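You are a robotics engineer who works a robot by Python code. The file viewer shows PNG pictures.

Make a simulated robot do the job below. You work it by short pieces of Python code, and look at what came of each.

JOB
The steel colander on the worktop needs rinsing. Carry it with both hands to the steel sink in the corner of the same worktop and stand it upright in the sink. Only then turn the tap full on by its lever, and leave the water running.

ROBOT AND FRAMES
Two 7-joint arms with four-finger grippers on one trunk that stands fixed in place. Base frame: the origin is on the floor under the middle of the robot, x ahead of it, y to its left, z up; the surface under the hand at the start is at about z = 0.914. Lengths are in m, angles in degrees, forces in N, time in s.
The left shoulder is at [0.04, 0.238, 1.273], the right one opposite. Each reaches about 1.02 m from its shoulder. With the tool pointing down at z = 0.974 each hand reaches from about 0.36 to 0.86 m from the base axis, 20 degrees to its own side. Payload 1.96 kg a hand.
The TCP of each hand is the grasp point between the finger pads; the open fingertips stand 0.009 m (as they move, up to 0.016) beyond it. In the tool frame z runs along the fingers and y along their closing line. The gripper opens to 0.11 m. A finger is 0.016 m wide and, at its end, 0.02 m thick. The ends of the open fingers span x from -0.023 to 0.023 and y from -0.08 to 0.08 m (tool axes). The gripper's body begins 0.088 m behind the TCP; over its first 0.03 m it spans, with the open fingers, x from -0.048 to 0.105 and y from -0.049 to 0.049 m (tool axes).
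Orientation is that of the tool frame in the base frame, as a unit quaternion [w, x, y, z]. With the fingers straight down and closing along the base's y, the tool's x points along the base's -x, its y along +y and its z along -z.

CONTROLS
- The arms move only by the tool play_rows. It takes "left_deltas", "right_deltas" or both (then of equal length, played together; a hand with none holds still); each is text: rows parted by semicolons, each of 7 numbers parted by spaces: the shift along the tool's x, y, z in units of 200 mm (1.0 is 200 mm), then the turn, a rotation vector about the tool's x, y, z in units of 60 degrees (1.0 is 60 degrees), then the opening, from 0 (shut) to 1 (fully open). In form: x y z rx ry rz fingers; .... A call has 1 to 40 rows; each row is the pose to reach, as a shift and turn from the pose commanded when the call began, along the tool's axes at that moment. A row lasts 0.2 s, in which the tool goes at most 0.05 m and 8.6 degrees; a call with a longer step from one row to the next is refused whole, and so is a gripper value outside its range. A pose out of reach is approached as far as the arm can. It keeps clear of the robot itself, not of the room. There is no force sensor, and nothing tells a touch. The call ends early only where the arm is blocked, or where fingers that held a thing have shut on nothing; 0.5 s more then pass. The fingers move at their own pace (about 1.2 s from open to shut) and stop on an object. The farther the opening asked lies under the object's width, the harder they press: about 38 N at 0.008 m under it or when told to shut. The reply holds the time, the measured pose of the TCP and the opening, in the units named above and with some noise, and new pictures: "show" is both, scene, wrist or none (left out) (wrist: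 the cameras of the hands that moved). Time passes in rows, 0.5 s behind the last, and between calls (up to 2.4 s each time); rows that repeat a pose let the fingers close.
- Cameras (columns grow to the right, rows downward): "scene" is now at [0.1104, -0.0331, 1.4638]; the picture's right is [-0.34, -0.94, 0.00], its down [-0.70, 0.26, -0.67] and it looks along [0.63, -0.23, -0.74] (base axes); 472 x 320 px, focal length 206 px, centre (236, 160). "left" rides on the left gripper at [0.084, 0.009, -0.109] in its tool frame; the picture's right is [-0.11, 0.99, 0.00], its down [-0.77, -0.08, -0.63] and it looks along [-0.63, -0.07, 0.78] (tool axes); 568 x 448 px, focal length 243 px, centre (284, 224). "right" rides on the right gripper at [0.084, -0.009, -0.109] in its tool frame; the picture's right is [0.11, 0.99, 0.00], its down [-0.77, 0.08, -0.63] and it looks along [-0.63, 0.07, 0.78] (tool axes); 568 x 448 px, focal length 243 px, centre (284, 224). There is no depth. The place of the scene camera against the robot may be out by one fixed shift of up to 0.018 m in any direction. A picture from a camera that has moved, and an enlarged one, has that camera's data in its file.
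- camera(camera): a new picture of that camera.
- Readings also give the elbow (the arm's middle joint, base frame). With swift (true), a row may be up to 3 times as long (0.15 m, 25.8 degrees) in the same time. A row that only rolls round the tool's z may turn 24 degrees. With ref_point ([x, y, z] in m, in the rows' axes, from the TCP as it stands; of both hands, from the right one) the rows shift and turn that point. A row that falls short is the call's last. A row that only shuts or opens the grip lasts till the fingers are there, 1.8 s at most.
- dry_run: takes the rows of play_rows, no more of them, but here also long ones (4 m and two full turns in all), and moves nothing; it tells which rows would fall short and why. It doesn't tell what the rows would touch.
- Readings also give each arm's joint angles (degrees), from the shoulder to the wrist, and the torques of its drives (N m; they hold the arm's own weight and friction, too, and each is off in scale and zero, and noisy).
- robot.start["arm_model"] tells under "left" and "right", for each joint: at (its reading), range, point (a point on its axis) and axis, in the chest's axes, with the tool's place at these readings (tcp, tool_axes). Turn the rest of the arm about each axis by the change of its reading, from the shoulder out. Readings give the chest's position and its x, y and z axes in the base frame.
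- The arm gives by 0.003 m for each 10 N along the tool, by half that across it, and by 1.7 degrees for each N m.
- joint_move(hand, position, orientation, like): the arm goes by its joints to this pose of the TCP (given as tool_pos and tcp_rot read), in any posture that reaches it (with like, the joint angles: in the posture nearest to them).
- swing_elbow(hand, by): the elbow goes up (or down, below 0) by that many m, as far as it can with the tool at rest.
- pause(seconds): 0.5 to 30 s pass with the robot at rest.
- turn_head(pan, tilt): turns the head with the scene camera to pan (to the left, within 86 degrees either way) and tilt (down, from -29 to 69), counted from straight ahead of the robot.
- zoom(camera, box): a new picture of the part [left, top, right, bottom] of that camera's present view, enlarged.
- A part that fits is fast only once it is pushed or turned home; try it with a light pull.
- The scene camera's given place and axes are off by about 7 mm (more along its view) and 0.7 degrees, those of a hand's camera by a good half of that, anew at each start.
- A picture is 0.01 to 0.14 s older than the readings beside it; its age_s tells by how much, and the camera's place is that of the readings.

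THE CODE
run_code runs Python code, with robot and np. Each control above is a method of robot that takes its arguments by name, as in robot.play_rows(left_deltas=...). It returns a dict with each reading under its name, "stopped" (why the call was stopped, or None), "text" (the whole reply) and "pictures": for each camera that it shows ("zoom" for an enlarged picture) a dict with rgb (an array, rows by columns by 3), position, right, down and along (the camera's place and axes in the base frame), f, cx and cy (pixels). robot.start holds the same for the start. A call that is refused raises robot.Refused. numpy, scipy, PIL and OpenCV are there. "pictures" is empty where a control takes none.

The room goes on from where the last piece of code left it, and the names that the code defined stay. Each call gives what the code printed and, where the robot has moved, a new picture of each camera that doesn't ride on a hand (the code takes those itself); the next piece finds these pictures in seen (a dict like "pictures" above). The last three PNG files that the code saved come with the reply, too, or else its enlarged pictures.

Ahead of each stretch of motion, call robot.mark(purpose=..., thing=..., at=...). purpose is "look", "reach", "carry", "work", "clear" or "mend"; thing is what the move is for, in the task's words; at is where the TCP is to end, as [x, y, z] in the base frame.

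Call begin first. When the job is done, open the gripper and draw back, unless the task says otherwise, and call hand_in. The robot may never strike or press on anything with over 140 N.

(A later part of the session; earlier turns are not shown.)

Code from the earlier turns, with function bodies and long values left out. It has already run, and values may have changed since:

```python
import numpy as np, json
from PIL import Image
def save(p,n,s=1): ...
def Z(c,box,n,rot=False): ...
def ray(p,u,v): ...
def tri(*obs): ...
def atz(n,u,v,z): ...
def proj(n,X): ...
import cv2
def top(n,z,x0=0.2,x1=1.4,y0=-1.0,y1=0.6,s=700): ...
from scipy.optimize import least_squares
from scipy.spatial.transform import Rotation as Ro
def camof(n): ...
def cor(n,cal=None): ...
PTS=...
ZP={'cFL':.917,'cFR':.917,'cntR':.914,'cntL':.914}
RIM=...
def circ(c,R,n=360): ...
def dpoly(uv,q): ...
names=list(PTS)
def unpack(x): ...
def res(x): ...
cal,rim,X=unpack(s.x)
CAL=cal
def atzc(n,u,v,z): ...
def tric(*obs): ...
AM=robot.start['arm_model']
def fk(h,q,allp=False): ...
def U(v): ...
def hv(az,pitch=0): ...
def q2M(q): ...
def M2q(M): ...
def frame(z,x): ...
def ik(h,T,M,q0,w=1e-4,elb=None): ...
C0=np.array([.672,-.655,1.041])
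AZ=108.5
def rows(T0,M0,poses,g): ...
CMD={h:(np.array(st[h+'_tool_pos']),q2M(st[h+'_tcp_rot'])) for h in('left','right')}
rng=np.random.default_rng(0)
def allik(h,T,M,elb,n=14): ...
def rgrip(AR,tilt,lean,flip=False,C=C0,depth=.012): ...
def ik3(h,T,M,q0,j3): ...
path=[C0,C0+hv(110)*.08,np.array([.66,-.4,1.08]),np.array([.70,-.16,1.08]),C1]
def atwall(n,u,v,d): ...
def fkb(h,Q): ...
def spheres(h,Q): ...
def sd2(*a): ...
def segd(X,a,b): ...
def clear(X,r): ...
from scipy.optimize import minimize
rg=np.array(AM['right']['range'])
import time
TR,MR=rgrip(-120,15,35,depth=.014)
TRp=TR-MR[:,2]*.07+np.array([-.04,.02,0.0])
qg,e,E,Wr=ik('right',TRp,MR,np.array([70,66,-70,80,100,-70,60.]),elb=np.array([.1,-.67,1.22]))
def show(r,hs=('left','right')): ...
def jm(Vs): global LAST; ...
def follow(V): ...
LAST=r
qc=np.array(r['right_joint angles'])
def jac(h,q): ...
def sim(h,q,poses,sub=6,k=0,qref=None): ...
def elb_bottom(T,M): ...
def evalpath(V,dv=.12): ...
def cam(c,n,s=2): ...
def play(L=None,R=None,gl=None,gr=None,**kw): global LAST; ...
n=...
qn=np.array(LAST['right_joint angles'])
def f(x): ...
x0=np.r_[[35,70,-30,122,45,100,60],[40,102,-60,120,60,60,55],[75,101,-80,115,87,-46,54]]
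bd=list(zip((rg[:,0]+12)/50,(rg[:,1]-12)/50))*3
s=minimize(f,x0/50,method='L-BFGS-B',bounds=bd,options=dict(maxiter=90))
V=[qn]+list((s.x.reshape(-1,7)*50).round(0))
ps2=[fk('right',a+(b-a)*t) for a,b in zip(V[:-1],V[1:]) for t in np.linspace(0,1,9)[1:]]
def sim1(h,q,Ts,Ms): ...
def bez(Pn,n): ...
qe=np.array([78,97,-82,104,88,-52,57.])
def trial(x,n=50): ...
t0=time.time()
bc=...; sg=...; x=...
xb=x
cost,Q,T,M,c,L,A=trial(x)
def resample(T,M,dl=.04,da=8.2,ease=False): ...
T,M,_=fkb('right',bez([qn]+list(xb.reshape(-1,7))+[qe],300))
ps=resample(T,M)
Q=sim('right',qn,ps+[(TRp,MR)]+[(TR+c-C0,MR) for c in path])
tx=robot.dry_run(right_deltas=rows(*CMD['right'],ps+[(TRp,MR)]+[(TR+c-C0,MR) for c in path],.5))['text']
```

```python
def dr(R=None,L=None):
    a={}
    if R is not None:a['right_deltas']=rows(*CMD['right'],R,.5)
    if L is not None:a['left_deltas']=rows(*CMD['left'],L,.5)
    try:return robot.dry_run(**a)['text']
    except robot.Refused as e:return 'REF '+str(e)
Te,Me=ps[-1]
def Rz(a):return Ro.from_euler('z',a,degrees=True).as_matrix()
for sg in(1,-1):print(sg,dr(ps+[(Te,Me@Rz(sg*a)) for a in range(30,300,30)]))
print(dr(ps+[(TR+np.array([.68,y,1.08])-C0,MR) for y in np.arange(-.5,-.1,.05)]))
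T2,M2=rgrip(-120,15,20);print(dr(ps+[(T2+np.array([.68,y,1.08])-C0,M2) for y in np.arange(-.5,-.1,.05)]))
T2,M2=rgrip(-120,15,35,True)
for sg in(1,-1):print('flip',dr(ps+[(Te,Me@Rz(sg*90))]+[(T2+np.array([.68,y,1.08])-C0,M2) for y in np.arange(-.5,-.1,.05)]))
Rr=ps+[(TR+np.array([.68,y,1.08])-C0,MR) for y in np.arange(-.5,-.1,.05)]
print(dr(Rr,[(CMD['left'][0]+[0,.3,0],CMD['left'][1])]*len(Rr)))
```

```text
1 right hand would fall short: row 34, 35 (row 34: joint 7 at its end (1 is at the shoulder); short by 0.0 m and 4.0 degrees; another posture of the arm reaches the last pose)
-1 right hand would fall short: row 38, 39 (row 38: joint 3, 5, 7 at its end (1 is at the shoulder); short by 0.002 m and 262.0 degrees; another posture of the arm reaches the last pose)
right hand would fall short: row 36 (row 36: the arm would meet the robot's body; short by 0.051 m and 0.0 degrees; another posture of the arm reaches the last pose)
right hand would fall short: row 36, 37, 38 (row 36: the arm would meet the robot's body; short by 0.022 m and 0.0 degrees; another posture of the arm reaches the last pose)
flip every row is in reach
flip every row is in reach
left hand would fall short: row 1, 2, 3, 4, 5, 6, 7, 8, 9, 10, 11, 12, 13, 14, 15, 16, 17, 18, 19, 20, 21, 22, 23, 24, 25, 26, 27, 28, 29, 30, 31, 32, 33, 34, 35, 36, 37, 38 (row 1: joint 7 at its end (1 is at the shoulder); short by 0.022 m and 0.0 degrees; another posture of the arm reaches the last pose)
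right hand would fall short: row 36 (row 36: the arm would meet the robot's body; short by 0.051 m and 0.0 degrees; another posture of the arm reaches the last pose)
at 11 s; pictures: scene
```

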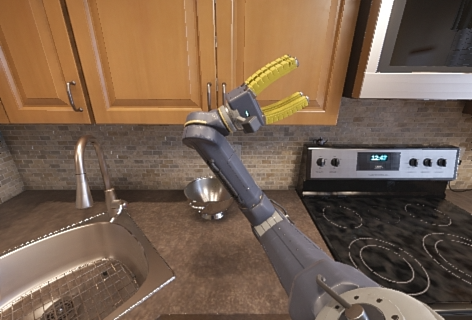

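```python
TR,MR=rgrip(-120,15,35,True,depth=.014)
qe=np.array([78,97,-82,104,88,-52,-123.])
x=xb.copy();x[6::7]-=[50,110,165]
t0=time.time();bc=trial(x)[0];print(bc);sg=10
while time.time()-t0<45:
    y=x+rng.normal(0,sg,x.size)*(rng.random(x.size)<.35);c=trial(y)[0]
    if c<bc:x,bc=y,c;sg=min(sg*1.3,25)
    else:sg=max(sg*.95,3)
xb2=x;cost,Q,T,M,c,L,A=trial(x);print(cost,L,np.degrees(A),{k:v.min().round(3) for k,v in c.items()})
print(*np.c_[Q.round(0),fkb('right',Q)[2][3].round(2),T.round(2),c['cup'].min(1).round(3)][::3].tolist(),Q[-1].round(),sep='\n')
T,M,_=fkb('right',bez([qn]+list(xb2.reshape(-1,7))+[qe],300));T[0],M[0]=CMD['right'];ps=resample(T,M,da=8.4);print(len(ps))
print(sim('right',qn,ps)[-1].round())
print(dr(ps[:40]),dr(ps[1::2]+[(TRp,MR)]+[(TR+c-C0,MR) for c in path]))
```

```text
1.7986935653539364
1.5816569341493119 0.6811486040740823 320.4484829546646 {'cup': np.float64(0.025), 'mic': np.float64(0.066), 'wall': np.float64(0.215), 'top': np.float64(0.096), 'top2': np.float64(0.127), 'col': np.float64(0.049), 'tap': np.float64(0.338), 'larm': np.float64(0.31), 'body': np.float64(0.218)}
[50.0, 43.0, -7.0, 121.0, 39.0, 112.0, 61.0, 0.31, -0.54, 1.09, 0.29, -0.54, 1.49, 0.111]
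[44.0, 54.0, -14.0, 114.0, 37.0, 102.0, 62.0, 0.25, -0.59, 1.1, 0.36, -0.51, 1.5, 0.056]
[38.0, 65.0, -19.0, 110.0, 33.0, 92.0, 61.0, 0.19, -0.63, 1.14, 0.4, -0.48, 1.49, 0.036]
[31.0, 76.0, -20.0, 108.0, 28.0, 84.0, 56.0, 0.13, -0.67, 1.19, 0.43, -0.45, 1.47, 0.032]
[19.0, 91.0, -21.0, 109.0, 26.0, 82.0, 41.0, 0.07, -0.68, 1.28, 0.44, -0.44, 1.43, 0.027]
[19.0, 106.0, -33.0, 111.0, 29.0, 81.0, 21.0, 0.03, -0.67, 1.38, 0.45, -0.45, 1.39, 0.026]
[24.0, 114.0, -44.0, 115.0, 31.0, 72.0, 5.0, -0.0, -0.65, 1.43, 0.44, -0.46, 1.35, 0.037]
[29.0, 118.0, -52.0, 119.0, 35.0, 62.0, -12.0, -0.03, -0.64, 1.45, 0.43, -0.48, 1.32, 0.05]
[35.0, 120.0, -59.0, 122.0, 40.0, 50.0, -29.0, -0.06, -0.63, 1.45, 0.43, -0.5, 1.29, 0.055]
[43.0, 121.0, -66.0, 126.0, 47.0, 36.0, -46.0, -0.09, -0.63, 1.43, 0.42, -0.51, 1.26, 0.063]
[54.0, 119.0, -73.0, 128.0, 56.0, 21.0, -65.0, -0.11, -0.64, 1.39, 0.43, -0.53, 1.24, 0.07]
[73.0, 116.0, -84.0, 129.0, 65.0, 2.0, -81.0, -0.12, -0.65, 1.33, 0.43, -0.55, 1.21, 0.065]
[88.0, 114.0, -93.0, 129.0, 59.0, -15.0, -83.0, -0.11, -0.66, 1.28, 0.44, -0.57, 1.19, 0.061]
[86.0, 111.0, -93.0, 127.0, 55.0, -24.0, -85.0, -0.09, -0.66, 1.28, 0.46, -0.59, 1.16, 0.06]
[79.0, 107.0, -88.0, 123.0, 59.0, -31.0, -94.0, -0.06, -0.67, 1.29, 0.47, -0.62, 1.13, 0.065]
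[73.0, 103.0, -82.0, 116.0, 70.0, -38.0, -107.0, -0.02, -0.68, 1.3, 0.49, -0.65, 1.1, 0.074]
[70.0, 99.0, -77.0, 108.0, 83.0, -47.0, -119.0, 0.01, -0.68, 1.29, 0.51, -0.68, 1.09, 0.038]
[  70.   97.  -75.  104.   88.  -51. -123.]
39
[  58.   98.  -65.  104.   88.  -48. -123.]
right hand would fall short: row 25, 26, 27, 28, 29, 30, 31, 32, 33, 34, 35, 36, 37, 38 (row 25: joint 4 at its end (1 is at the shoulder); short by 0.005 m and 111.0 degrees; another posture of the arm reaches the last pose) right hand would fall short: row 13, 14, 15, 16, 17, 18, 19, 21, 22, 23, 24, 25 (row 13: joint 4 at its end (1 is at the shoulder); short by 0.008 m and 107.0 degrees; another posture of the arm reaches the last pose)
at 11 s; pictures: scene
```

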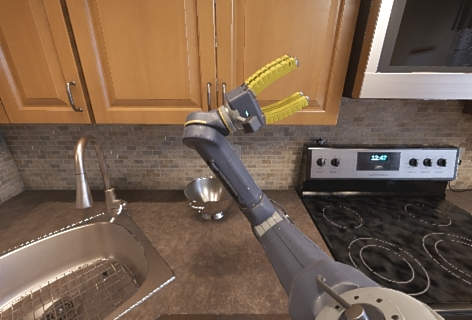

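```python
qe=np.array([78,97,-82,104,88,-52,57.])
T,M,_=fkb('right',bez([qn]+list(xb.reshape(-1,7))+[qe],300));T[0],M[0]=CMD['right'];ps=resample(T,M)
Q=sim('right',qn,ps);X_,r_,_=spheres('right',Q);c=clear(X_,r_);print(Q[:,5].round(),c['cup'].min(1).round(3))
k=int(np.argmax(Q[:,5]<-20))+1;print(k,dr(ps[:k]))
r=play(R=ps[:k],gr=.5);print(Q[k-1].round())
```

```text
[110. 109. 106. 104. 102.  99.  97.  94.  91.  88.  85.  81.  77.  74.
  70.  66.  61.  56.  50.  44.  36.  27.  16.   1. -13. -23. -31. -39.
 -45. -51.] [0.095 0.078 0.063 0.053 0.046 0.043 0.042 0.042 0.042 0.039 0.035 0.033
 0.031 0.03  0.029 0.027 0.027 0.03  0.036 0.042 0.047 0.052 0.058 0.064
 0.071 0.08  0.087 0.071 0.049 0.027]
26 every row is in reach
right err [ 0.0008 -0.0011  0.0017] [ 0.1 -0.2 -0. ]
t 17.3 stopped None
right [0.4911, -0.6033, 1.1796] [0.571, 0.096, 0.811, 0.084] w 0.0551 q [80.8, 107.7, -86.7, 123.2, 50.9, -22.1, 67.9] tau [3.12, 5.1, 12.85, -0.21, -0.23, 0.54, 0.17] elb [-0.0603, -0.6713, 1.2895]
[ 83. 108. -89. 124.  53. -23.  66.]
at 17 s; pictures: scene
```

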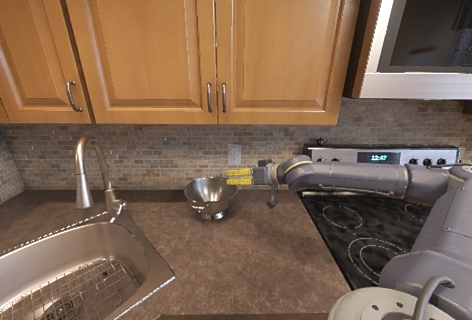

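```python
cam('right','r1')
def draw(n,polys,fn,s=2,cal=None):
    p=cor(n,cal);im=np.array(Image.fromarray(np.asarray(p['rgb']).astype(np.uint8)).resize((p['rgb'].shape[1]*s,p['rgb'].shape[0]*s),Image.BICUBIC))
    for X in polys:
        X=np.atleast_2d(X);uv=proj(p,X)*s;ok=(X-p['position'])@p['along']>.01
        for (u,v),o in zip(uv,ok):
            if o and abs(u)<5000 and abs(v)<5000:cv2.circle(im,(int(round(u)),int(round(v))),1 if len(uv)>5 else 3,(0,255,0),-1)
    Image.fromarray(im).save(fn)
HP=np.array([(.112,.033),(.125,.0315),(.138,.029),(.146,.023),(.149,.012),(.149,0)]);HP=np.r_[HP,(HP*[1,-1])[-2::-1]]
def colm(C,az,dz=-.005):
    return [circ(C,.12,60),circ(C-[0,0,.127],.059,30)]+[np.array([C+hv(a)*r+hv(a+90)*t+[0,0,dz] for r,t in HP]) for a in(az,az+180)]
draw('s3_col',colm(C0,AZ),'o1.png');draw('rz_col',colm(C0,AZ),'o2.png')
```

```text
at 17 s; pictures: r1.png, o1.png, o2.png
```

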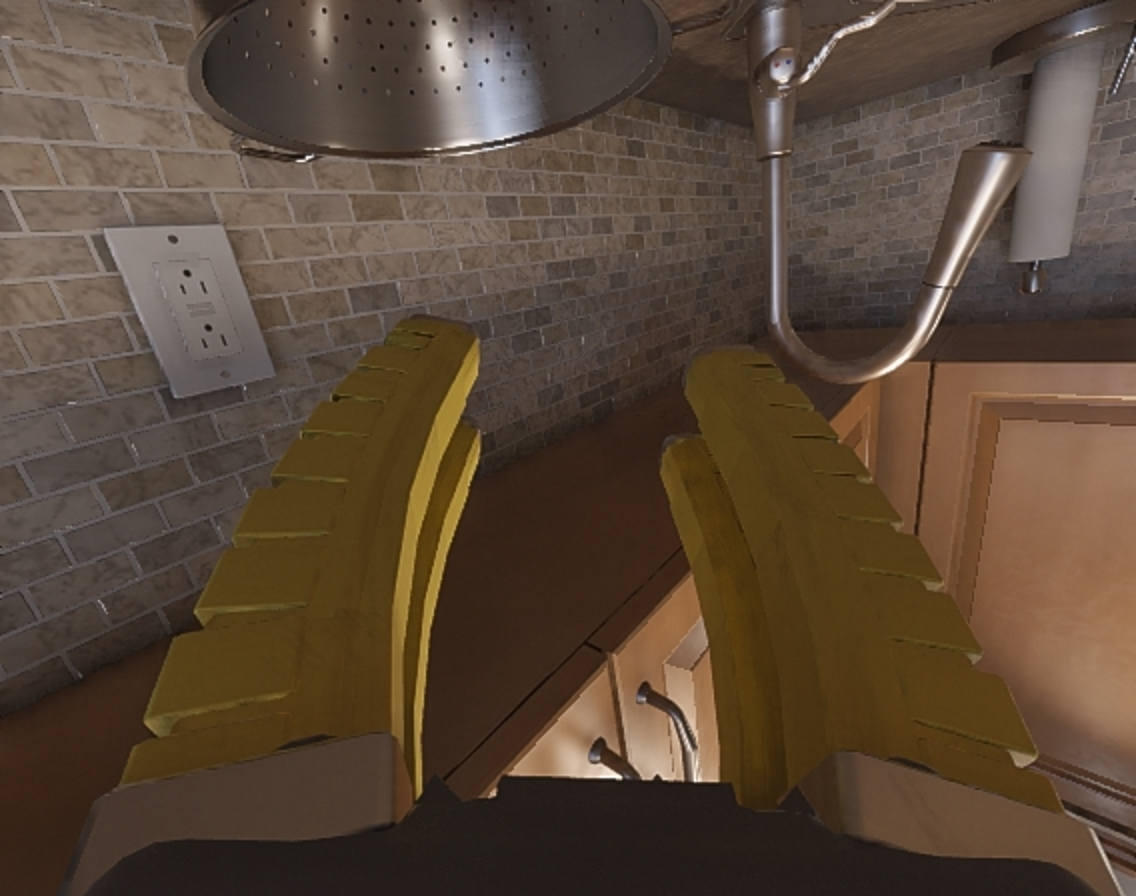

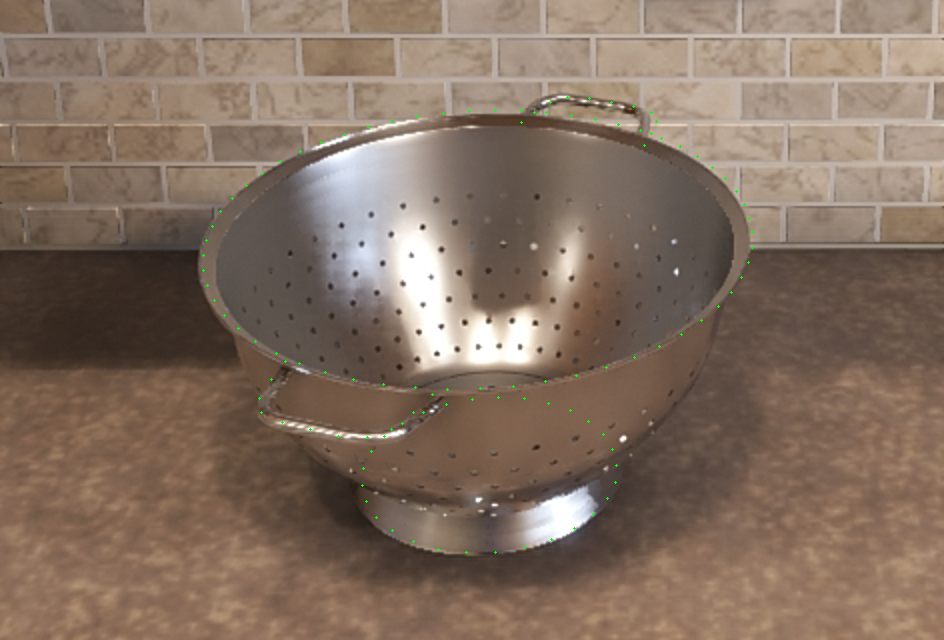

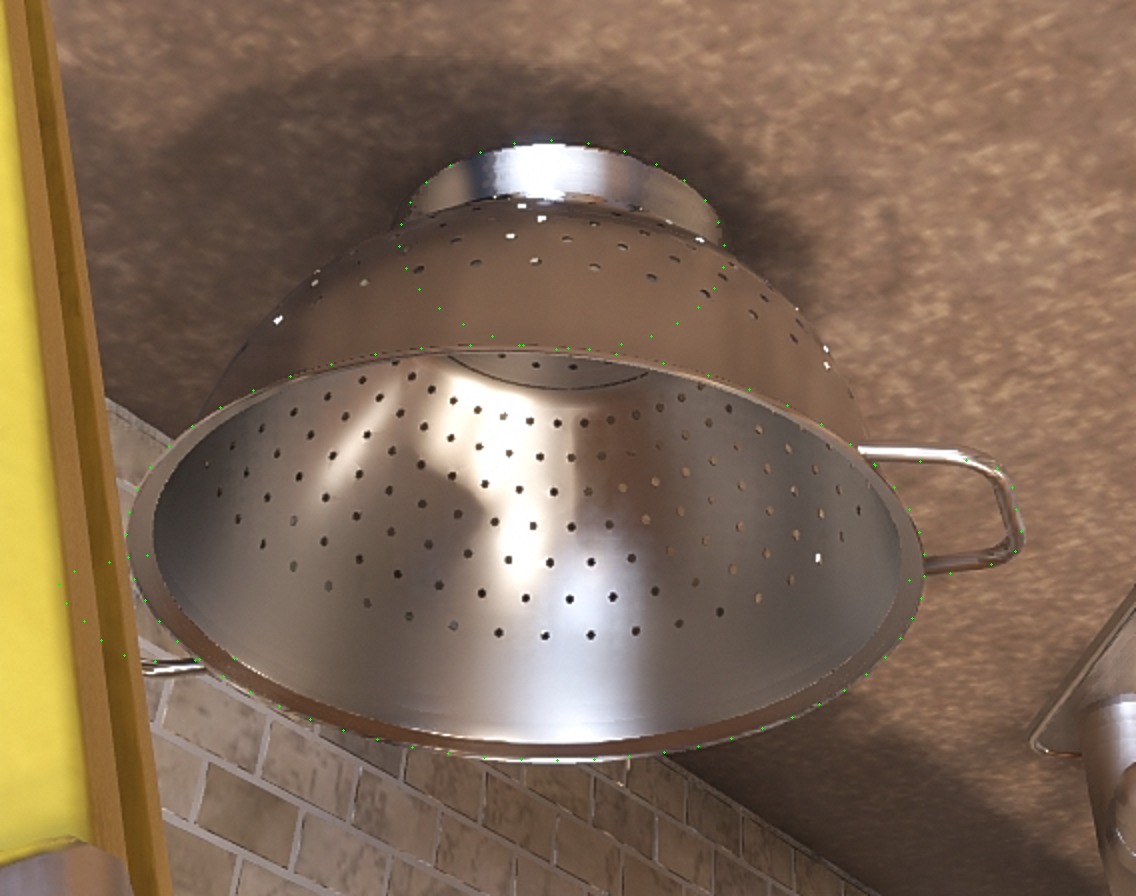

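```python
Z('right',[365,0,455,70],'r1_lever')
print('spout',tric(('sz_lever',62,78),('s1_tap',195,240),('s2_tap',175,246),('r1',498.5,74.5)),tric(('sz_tap',184,117),('s2_tap',162,140.5),('r1',468.5,143)))
print('cup handles',tric(('s2_cup',320.5,142),('s1_cup',354,140)),atwall('r1',304,326,.31),atwall('r1',304,326,.33))
draw('r1',colm(C0,AZ),'o1.png')
```

```text
r1_lever (448, 568, 3) 1532.2 -511.2 1413.7
spout (array([ 0.8445, -0.229 ,  1.0908]), [0.0009, 0.0019, 0.0014, 0.002]) (array([ 0.8733, -0.2494,  1.2011]), [0.0013, 0.0015, 0.0026])
cup handles (array([ 0.5897, -0.5793,  1.4844]), [0.0006, 0.0006]) [ 0.568 -0.607  1.326] [ 0.539 -0.606  1.3  ]
at 17 s; pictures: r1_lever.png, o1.png
```

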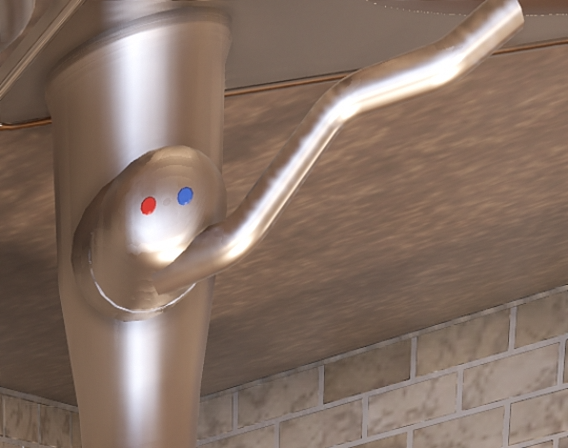

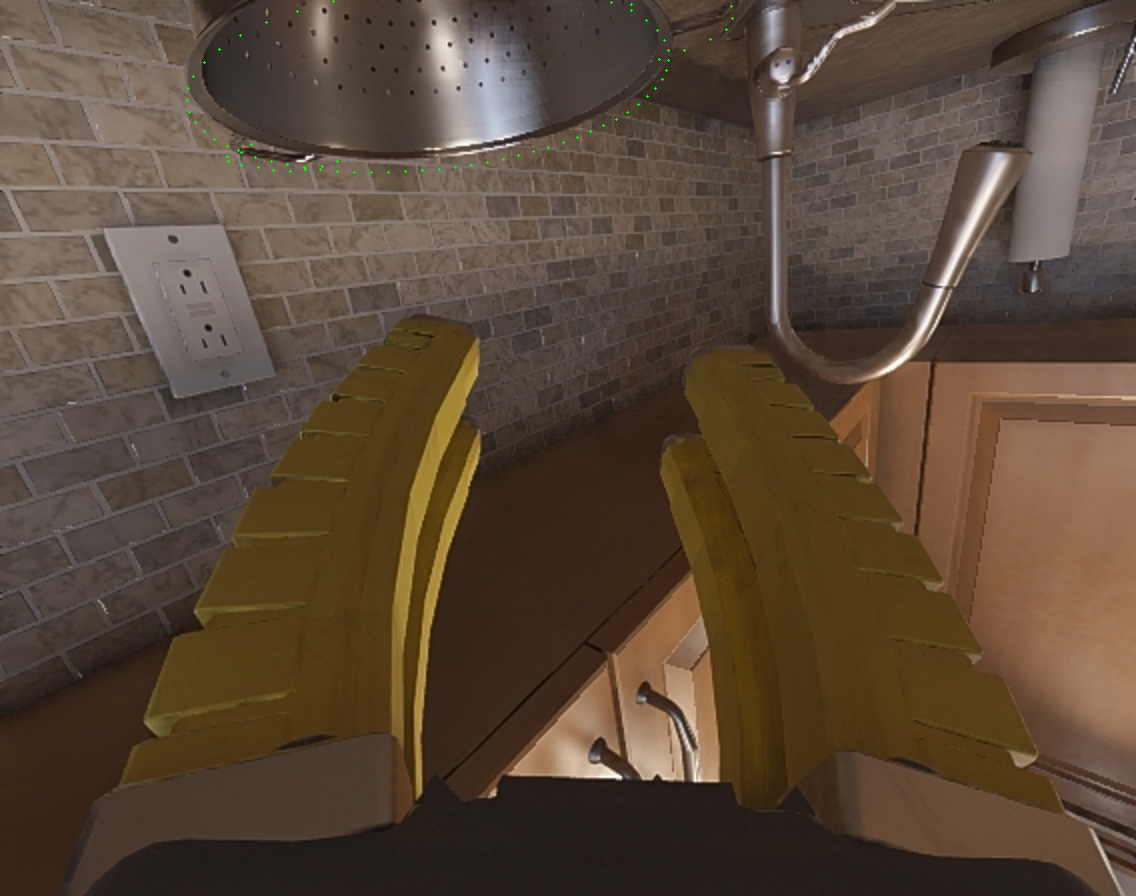

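```python
PTS['red']+=[('r1_lever',148,205),('s2_lever',322,146)];PTS['blue']+=[('r1_lever',185,196),('s2_lever',305,157)]
PTS['tip']+=[('r1_lever',514,3),('s2_lever',187,289)];PTS['knee']+=[('r1_lever',337,101),('s2_lever',245,220)]
PTS['ring']=[('sz_tap',184,118),('s1_tap',203.5,140.5),('s2_tap',162,139.5),('r1',468.5,143)]
RIM+=[('r1',u/2,v/2) for u,v in [(187,70),(200,33),(205,110),(260,139),(340,155),(420,157),(500,149),(590,120),(650,85),(673,40),(662,8)]]+[('s3_col',u/2,v/2) for u,v in [(198,265),(220,210),(300,155),(400,123),(500,113),(680,152),(735,200),(752,245),(720,303),(620,362),(500,390),(400,391),(240,342)]]
def bundle():
    global names,CAL,X,rim
    names=list(PTS)
    x0=np.r_[np.concatenate([CAL[k] for k in 'SLR']),rim,np.concatenate([tric(*PTS[n])[0] if n not in ZP else atzc(*PTS[n][0],ZP[n]) for n in names])]
    s=least_squares(res,x0,x_scale=.01,loss='soft_l1',max_nfev=40);CAL,rim,X=unpack(s.x)
    print(round(s.cost,1),len(s.fun),{k:(v[:3].round(4),np.degrees(v[3:]).round(2)) for k,v in CAL.items()});print(rim.round(4))
    print({n:X[n].round(4).tolist() for n in X})
bundle();draw('r1',colm(rim[:3],AZ),'o1.png');draw('rz_hl',colm(rim[:3],AZ),'o2.png',1)
```

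```text
31.4 155 {'S': (array([-0.0057,  0.0044, -0.0023]), array([-0.49, -0.22, -0.9 ])), 'L': (array([ 0.0011,  0.0004, -0.0016]), array([ 0.45,  0.41, -0.42])), 'R': (array([-0.0004,  0.0025,  0.0054]), array([0.25, 0.16, 0.02]))}
[ 0.6772 -0.6515  1.0369  0.1197]
{'red': [0.924, -0.3825, 0.9802], 'blue': [0.9218, -0.3724, 0.9801], 'tip': [0.8884, -0.2986, 0.9601], 'knee': [0.9074, -0.3356, 0.9686], 'drain': [0.8543, -0.0722, 0.7357], 'foot': [0.9012, -0.2343, 0.7345], 'bumpR': [0.7821, -0.2955, 0.7495], 'bumpL': [0.8243, 0.1606, 0.7447], 'cFL': [0.5749, 0.2429, 0.9178], 'cFR': [0.5221, -0.3303, 0.9168], 'cntR': [0.4625, -0.2396, 0.9138], 'cntL': [0.4997, 0.1897, 0.9129], 'ring': [0.8758, -0.2479, 1.2003]}
at 17 s; pictures: o1.png, o2.png
```

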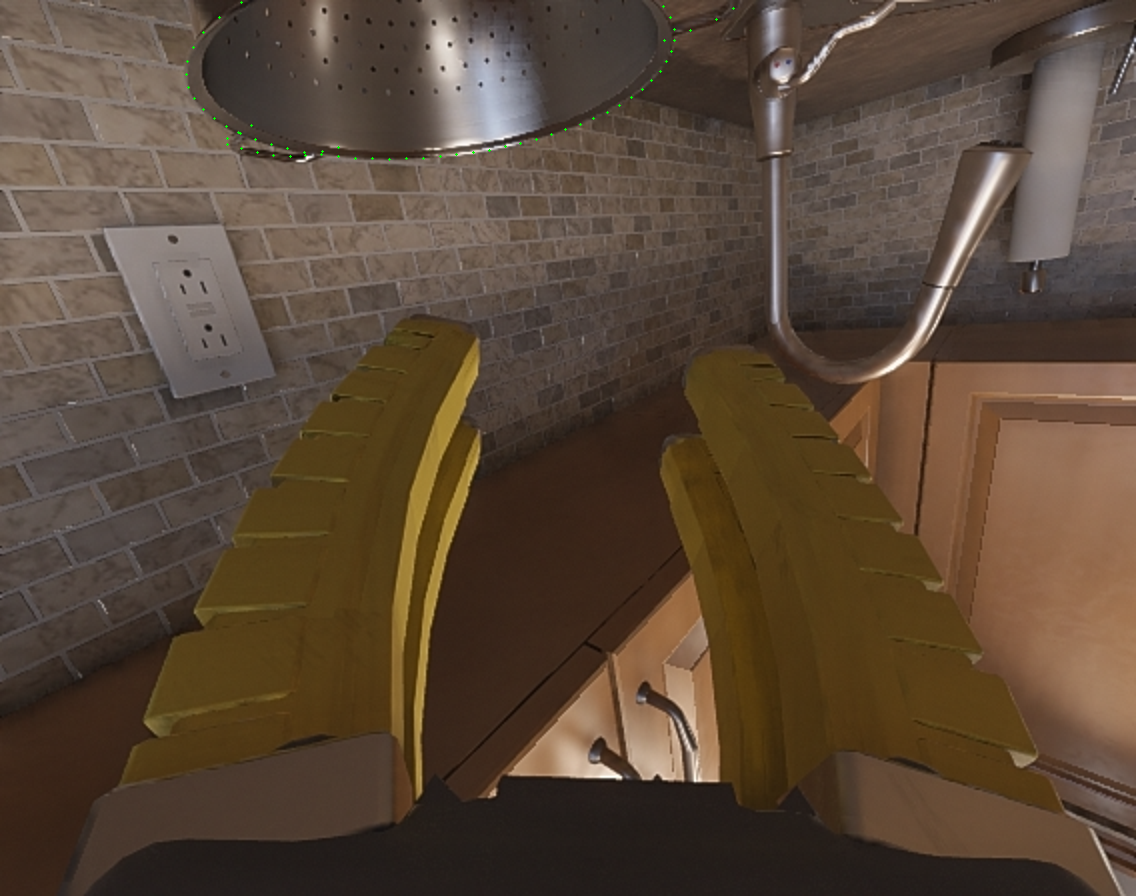

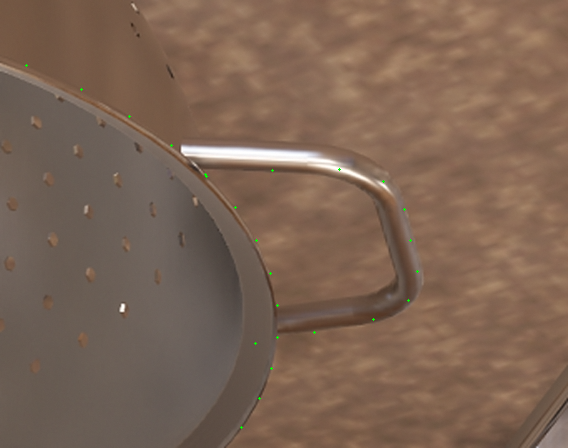

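```python
C0=np.array([.677,-.6515,1.037]);AZ=109.5
TR,MR=rgrip(-120,15,35,True,C=C0,depth=.014);TRp=TR-MR[:,2]*.068
qr=np.array(LAST['right_joint angles']);ql=np.array(LAST['left_joint angles'])
qp=ik('right',TRp,MR,np.array([75,88,-78,90,97,-58,-128.]))[0];print(qp)
mid=(qr+qp)/2+np.array([-3,2,0,2,0,0,0])
T,M,_=fkb('right',bez([qr,mid,qp],120));T[0],M[0]=CMD['right'];T[-1],M[-1]=TRp,MR;pr=resample(T,M,da=8.4);n=len(pr);print(n)
Q=sim('right',qr,pr);X_,r_,_=spheres('right',Q);print(Q[-1].round(),{k:float(v.min().round(3)) for k,v in clear(X_,r_).items()},X_[:,3,2].max(),min(p[0][2] for p in pr))
SL=hv(108)*.08;Cs=C0+SL
ML=frame(hv(AZ-180+2,33),hv(AZ+90));TL=Cs+hv(AZ)*.149+[0,0,-.003];TLp=TL-ML[:,2]*.06
def path2(a,b,n,via=None,ease=True):
    t=np.linspace(0,1,n+1)[1:]
    if ease:t=.5*t+.5*(3*t*t-2*t**3)
    rv=Ro.from_matrix(b[1]@a[1].T).as_rotvec();v=(a[0]+b[0])/2 if via is None else np.array(via)
    return [((1-s)**2*a[0]+2*s*(1-s)*v+s*s*b[0],Ro.from_rotvec(rv*s).as_matrix()@a[1]) for s in t]
pl=path2(CMD['left'],(TLp,ML),n,via=[.52,-.22,1.16])
C1=np.array([.815,-.16,.873]);cp=[Cs,Cs+[0,0,.04],np.array([.66,-.4,1.08]),np.array([.69,-.2,1.08]),np.array([.73,-.14,1.02]),C1]
Ql=sim('left',ql,pl+[(TL+c-Cs,ML) for c in cp]);print(*np.c_[Ql.round(0),fkb('left',Ql)[2][3].round(2)][[5,10,15]+list(range(-7,0))].tolist(),sep='\n')
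Q=sim('right',qr,pr+[(TR+c-C0,MR) for c in cp]);print(*np.c_[Q.round(0),fkb('right',Q)[2][3].round(2)][-6:].tolist(),sep='\n')
print(dr(pr+[(TR+c-C0,MR) for c in cp],pl+[(TL+c-Cs,ML) for c in cp]))
```

```text
[  76.    86.4  -77.3   85.4   98.7  -60.2 -127.7]
21
[  51.   85.  -50.   85.   98.  -63. -127.] {'cup': 0.022, 'mic': 0.107, 'wall': 0.143, 'top': 0.103, 'top2': 0.103, 'col': 0.021, 'tap': 0.409, 'larm': 0.478, 'body': 0.256} 1.257607429690796 1.077281366268016
[97.0, 15.0, -82.0, 109.0, -113.0, 100.0, -128.0, 0.47, 0.32, 1.33]
[87.0, 5.0, -77.0, 98.0, -124.0, 87.0, -113.0, 0.48, 0.24, 1.26]
[75.0, -5.0, -74.0, 87.0, -138.0, 72.0, -99.0, 0.47, 0.17, 1.17]
[66.0, -12.0, -71.0, 77.0, -149.0, 59.0, -91.0, 0.43, 0.12, 1.11]
[65.0, -19.0, -71.0, 63.0, -145.0, 52.0, -97.0, 0.41, 0.06, 1.11]
[68.0, -19.0, -70.0, 64.0, -144.0, 55.0, -96.0, 0.42, 0.06, 1.13]
[66.0, 4.0, -69.0, 92.0, -143.0, 62.0, -95.0, 0.45, 0.24, 1.11]
[64.0, 27.0, -63.0, 103.0, -125.0, 59.0, -109.0, 0.41, 0.41, 1.11]
[60.0, 30.0, -62.0, 94.0, -114.0, 54.0, -124.0, 0.39, 0.44, 1.09]
[54.0, 16.0, -61.0, 60.0, -98.0, 50.0, -158.0, 0.4, 0.33, 1.04]
[48.0, 82.0, -52.0, 94.0, 85.0, -59.0, -114.0, 0.12, -0.67, 1.23]
[51.0, 83.0, -51.0, 94.0, 89.0, -65.0, -113.0, 0.12, -0.67, 1.24]
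[56.0, 73.0, -53.0, 115.0, 80.0, -86.0, -80.0, 0.18, -0.65, 1.2]
[66.0, 50.0, -62.0, 120.0, 82.0, -114.0, -49.0, 0.32, -0.56, 1.16]
[62.0, 40.0, -64.0, 111.0, 72.0, -111.0, -50.0, 0.36, -0.5, 1.12]
[54.0, 34.0, -67.0, 85.0, 52.0, -82.0, -70.0, 0.36, -0.46, 1.06]
every row is in reach
at 17 s; pictures: scene
```

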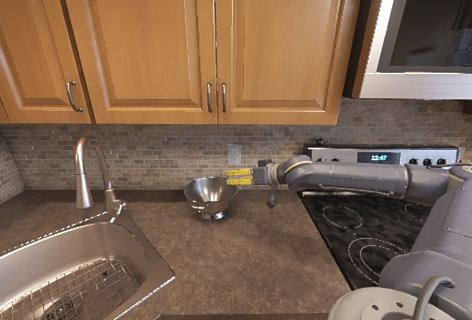

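```python
robot.mark(purpose='reach',thing='steel colander',at=[float(v) for v in TR.round(3)])
r=play(L=pl,R=pr,gl=.4,gr=.45)
cam('right','r2');cam('left','l2')
draw('r2',colm(C0,AZ)+[TR],'o1.png');draw('l2',colm(C0,AZ),'o2.png')
```

```text
left err [ 0.0009 -0.0001 -0.0009] [-0.   0.1 -0.2]
right err [-0.0022 -0.0003  0.0005] [-0.2  0.1 -0.1]
t 22.1 stopped None
left [0.585, -0.3882, 1.0658] [0.092, -0.155, 0.865, -0.468] w 0.045 q [66.7, -11.9, -71.8, 76.9, -147.7, 58.2, -90.8] tau [26.82, -7.06, 9.66, 3.53, -0.14, -0.92, 0.0] elb [0.4351, 0.1155, 1.1135]
right [0.5781, -0.7412, 1.0778] [-0.041, 0.903, -0.283, 0.32] w 0.0501 q [47.6, 85.2, -45.7, 85.6, 97.2, -64.1, -126.7] tau [13.67, 19.69, 13.43, -0.2, -0.02, 0.51, 0.11] elb [0.0994, -0.6772, 1.2476]
at 22 s; pictures: scene, l2.png, o1.png, o2.png
```

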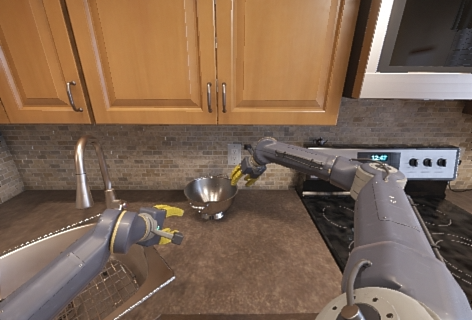

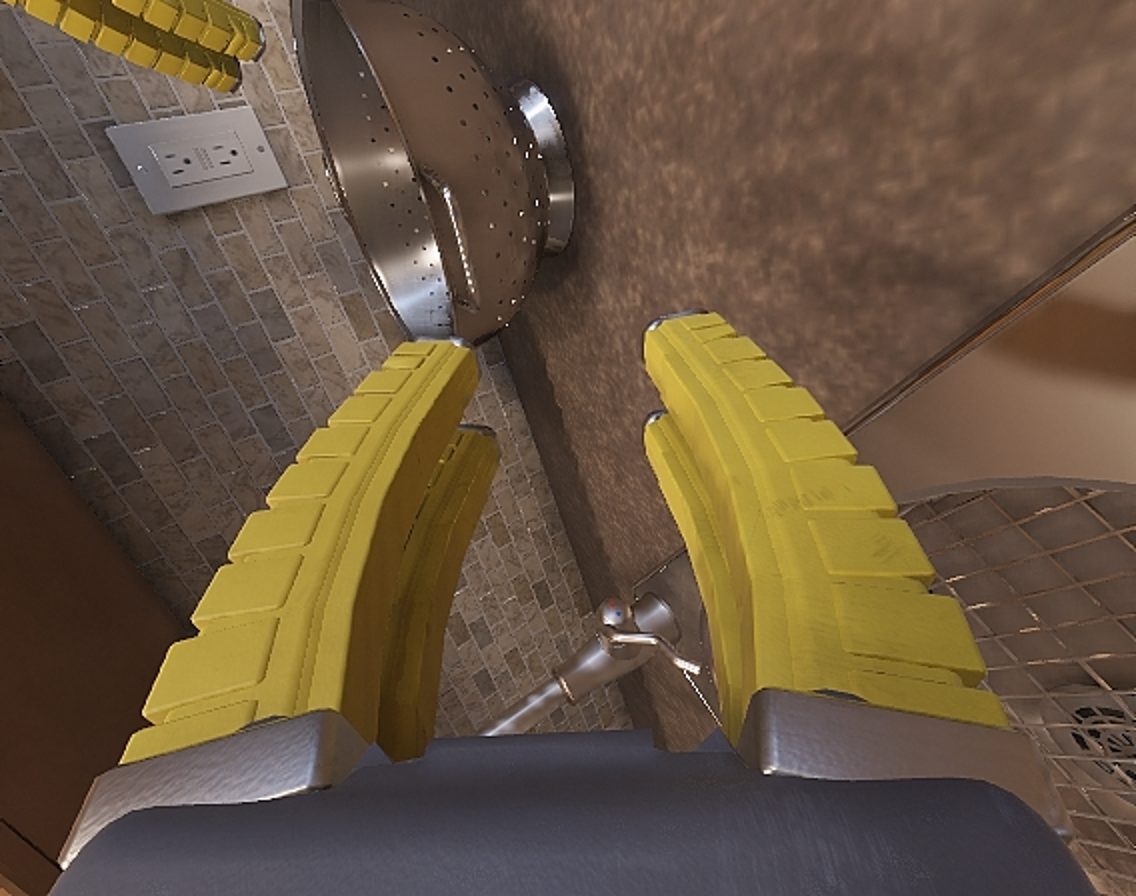

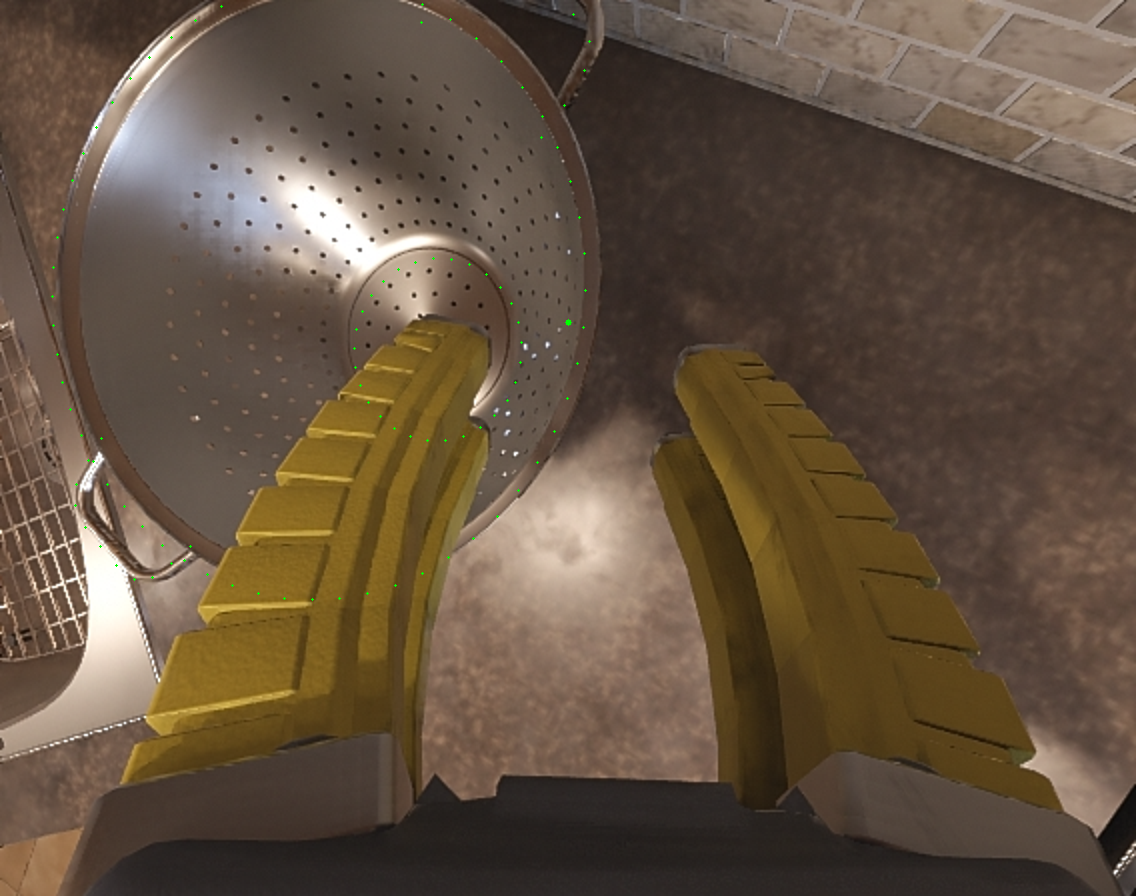

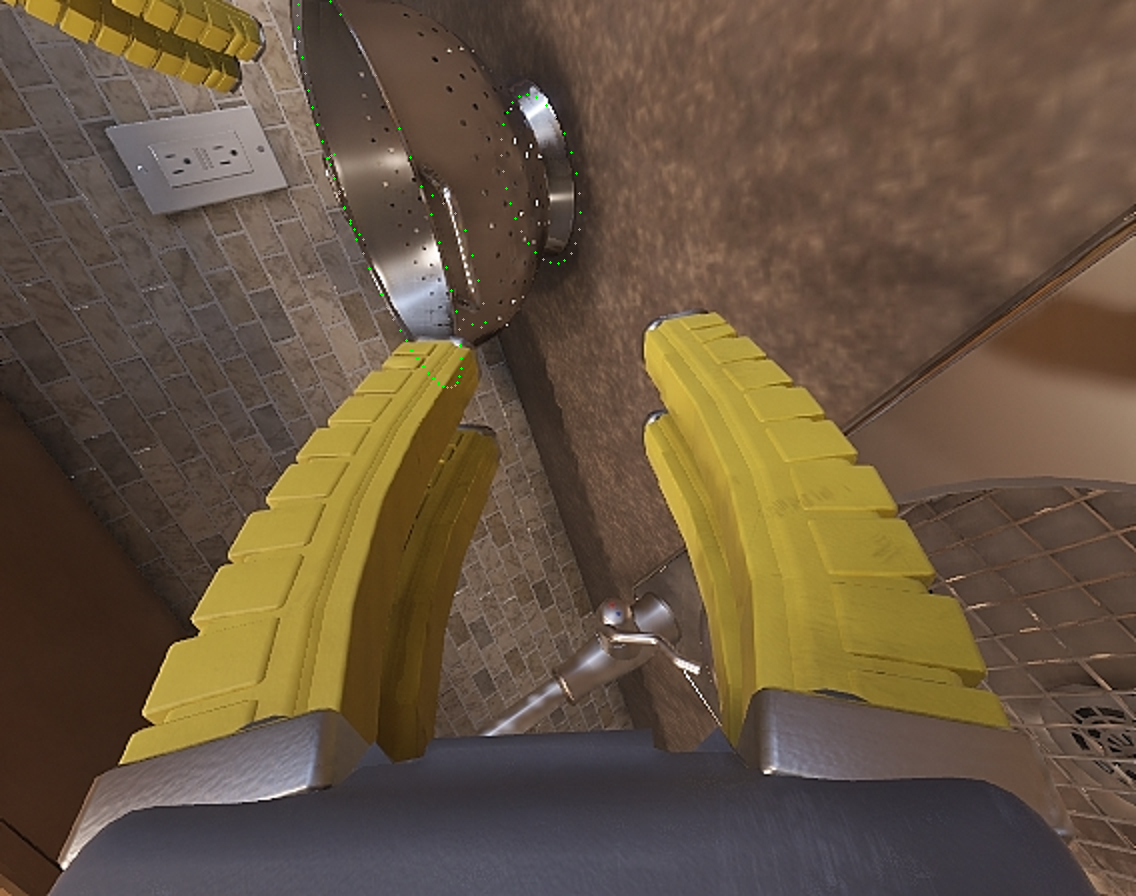

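```python
Z('left',[285,285,365,348],'l2_lever');Z('left',[180,70,290,160],'l2_h')
RIM+=[('r2',u/2,v/2) for u,v in [(480,12),(567,113),(590,180),(600,260),(592,350),(565,428),(520,494),(470,542),(200,555),(103,452),(68,375),(60,280),(72,190),(110,95),(190,10)]]+[('l2',u/2,v/2) for u,v in [(291,20),(305,90),(345,215),(385,305),(365,45),(402,130),(440,240)]]
bundle();draw('r2',colm(rim[:3],AZ),'o1.png')
```

```text
l2_lever (448, 568, 3) 1723.7 -7.1 -432.8
l2_h (448, 568, 3) 1208.5 527.9 766.6
55.9 177 {'S': (array([-0.0041,  0.0046, -0.0013]), array([-0.29, -0.21, -0.81])), 'L': (array([-0.0011,  0.0028,  0.0002]), array([ 0.24,  0.52, -0.25])), 'R': (array([-0.003 ,  0.0024,  0.0065]), array([0.03, 0.04, 0.01]))}
[ 0.6797 -0.6552  1.0375  0.1203]
{'red': [0.9268, -0.3863, 0.9819], 'blue': [0.9245, -0.3762, 0.9818], 'tip': [0.8913, -0.3021, 0.9617], 'knee': [0.9101, -0.3393, 0.9703], 'drain': [0.855, -0.0744, 0.7413], 'foot': [0.9025, -0.2361, 0.7392], 'bumpR': [0.7843, -0.2974, 0.7529], 'bumpL': [0.8228, 0.1567, 0.7531], 'cFL': [0.5792, 0.2405, 0.9178], 'cFR': [0.5249, -0.3331, 0.9168], 'cntR': [0.4652, -0.242, 0.9138], 'cntL': [0.5035, 0.1869, 0.913], 'ring': [0.8785, -0.2512, 1.202]}
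at 22 s; pictures: l2_lever.png, l2_h.png, o1.png
```

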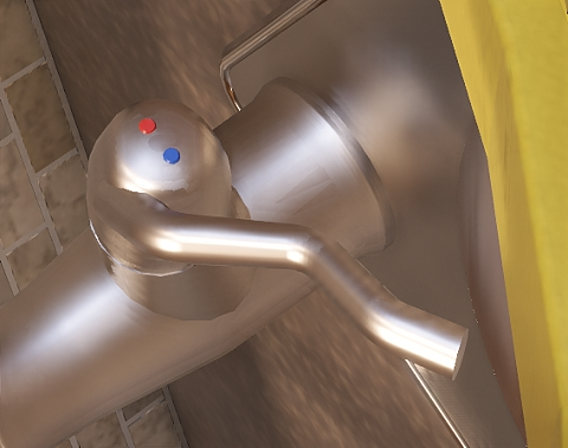

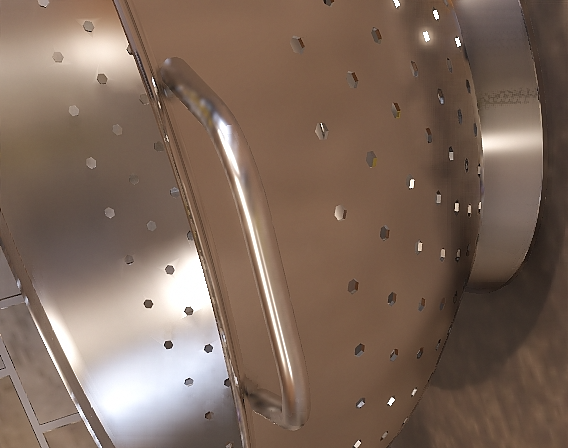

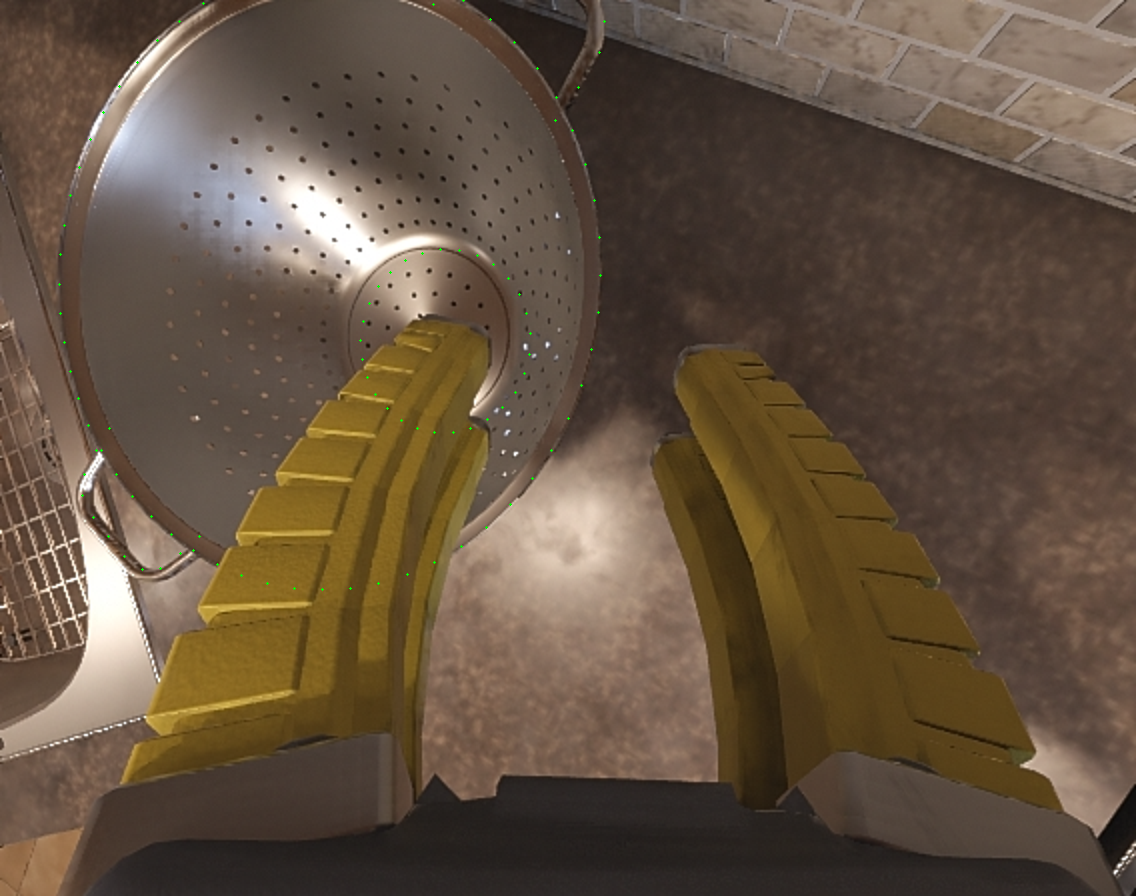

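```python
C0=np.array([.679,-.655,1.0375])
TR,MR=rgrip(-120,15,35,True,C=C0,depth=.014);TR=TR-hv(-120)*.001
robot.mark(purpose='reach',thing='steel colander',at=[float(v) for v in TR.round(3)])
pr=path2(CMD['right'],(TR,MR),5)
r=play(R=pr+[pr[-1]]*2,gr=[.45,.42,.38,.34,.3,0,0])
cam('right','r3');cam('left','l3')
draw('r3',colm(C0,AZ)+[TR],'o1.png');draw('l3',colm(C0,AZ),'o2.png');Z('scene',[165,140,275,228],'s4_col')
```

```text
right err [-0.0001  0.0007  0.    ] [-0.3  0.1  0.3]
t 24.6 stopped None
right [0.6237, -0.7499, 1.024] [-0.041, 0.904, -0.279, 0.32] w 0.0006 q [49.9, 77.4, -48.8, 75.6, 94.1, -61.0, -132.6] tau [16.98, 19.67, 11.99, 0.71, -0.19, 0.5, 0.14] elb [0.1471, -0.666, 1.2099]
s4_col (320, 472, 3) 747.3 294.2 72.7
at 25 s; pictures: scene, o1.png, o2.png, s4_col.png
```

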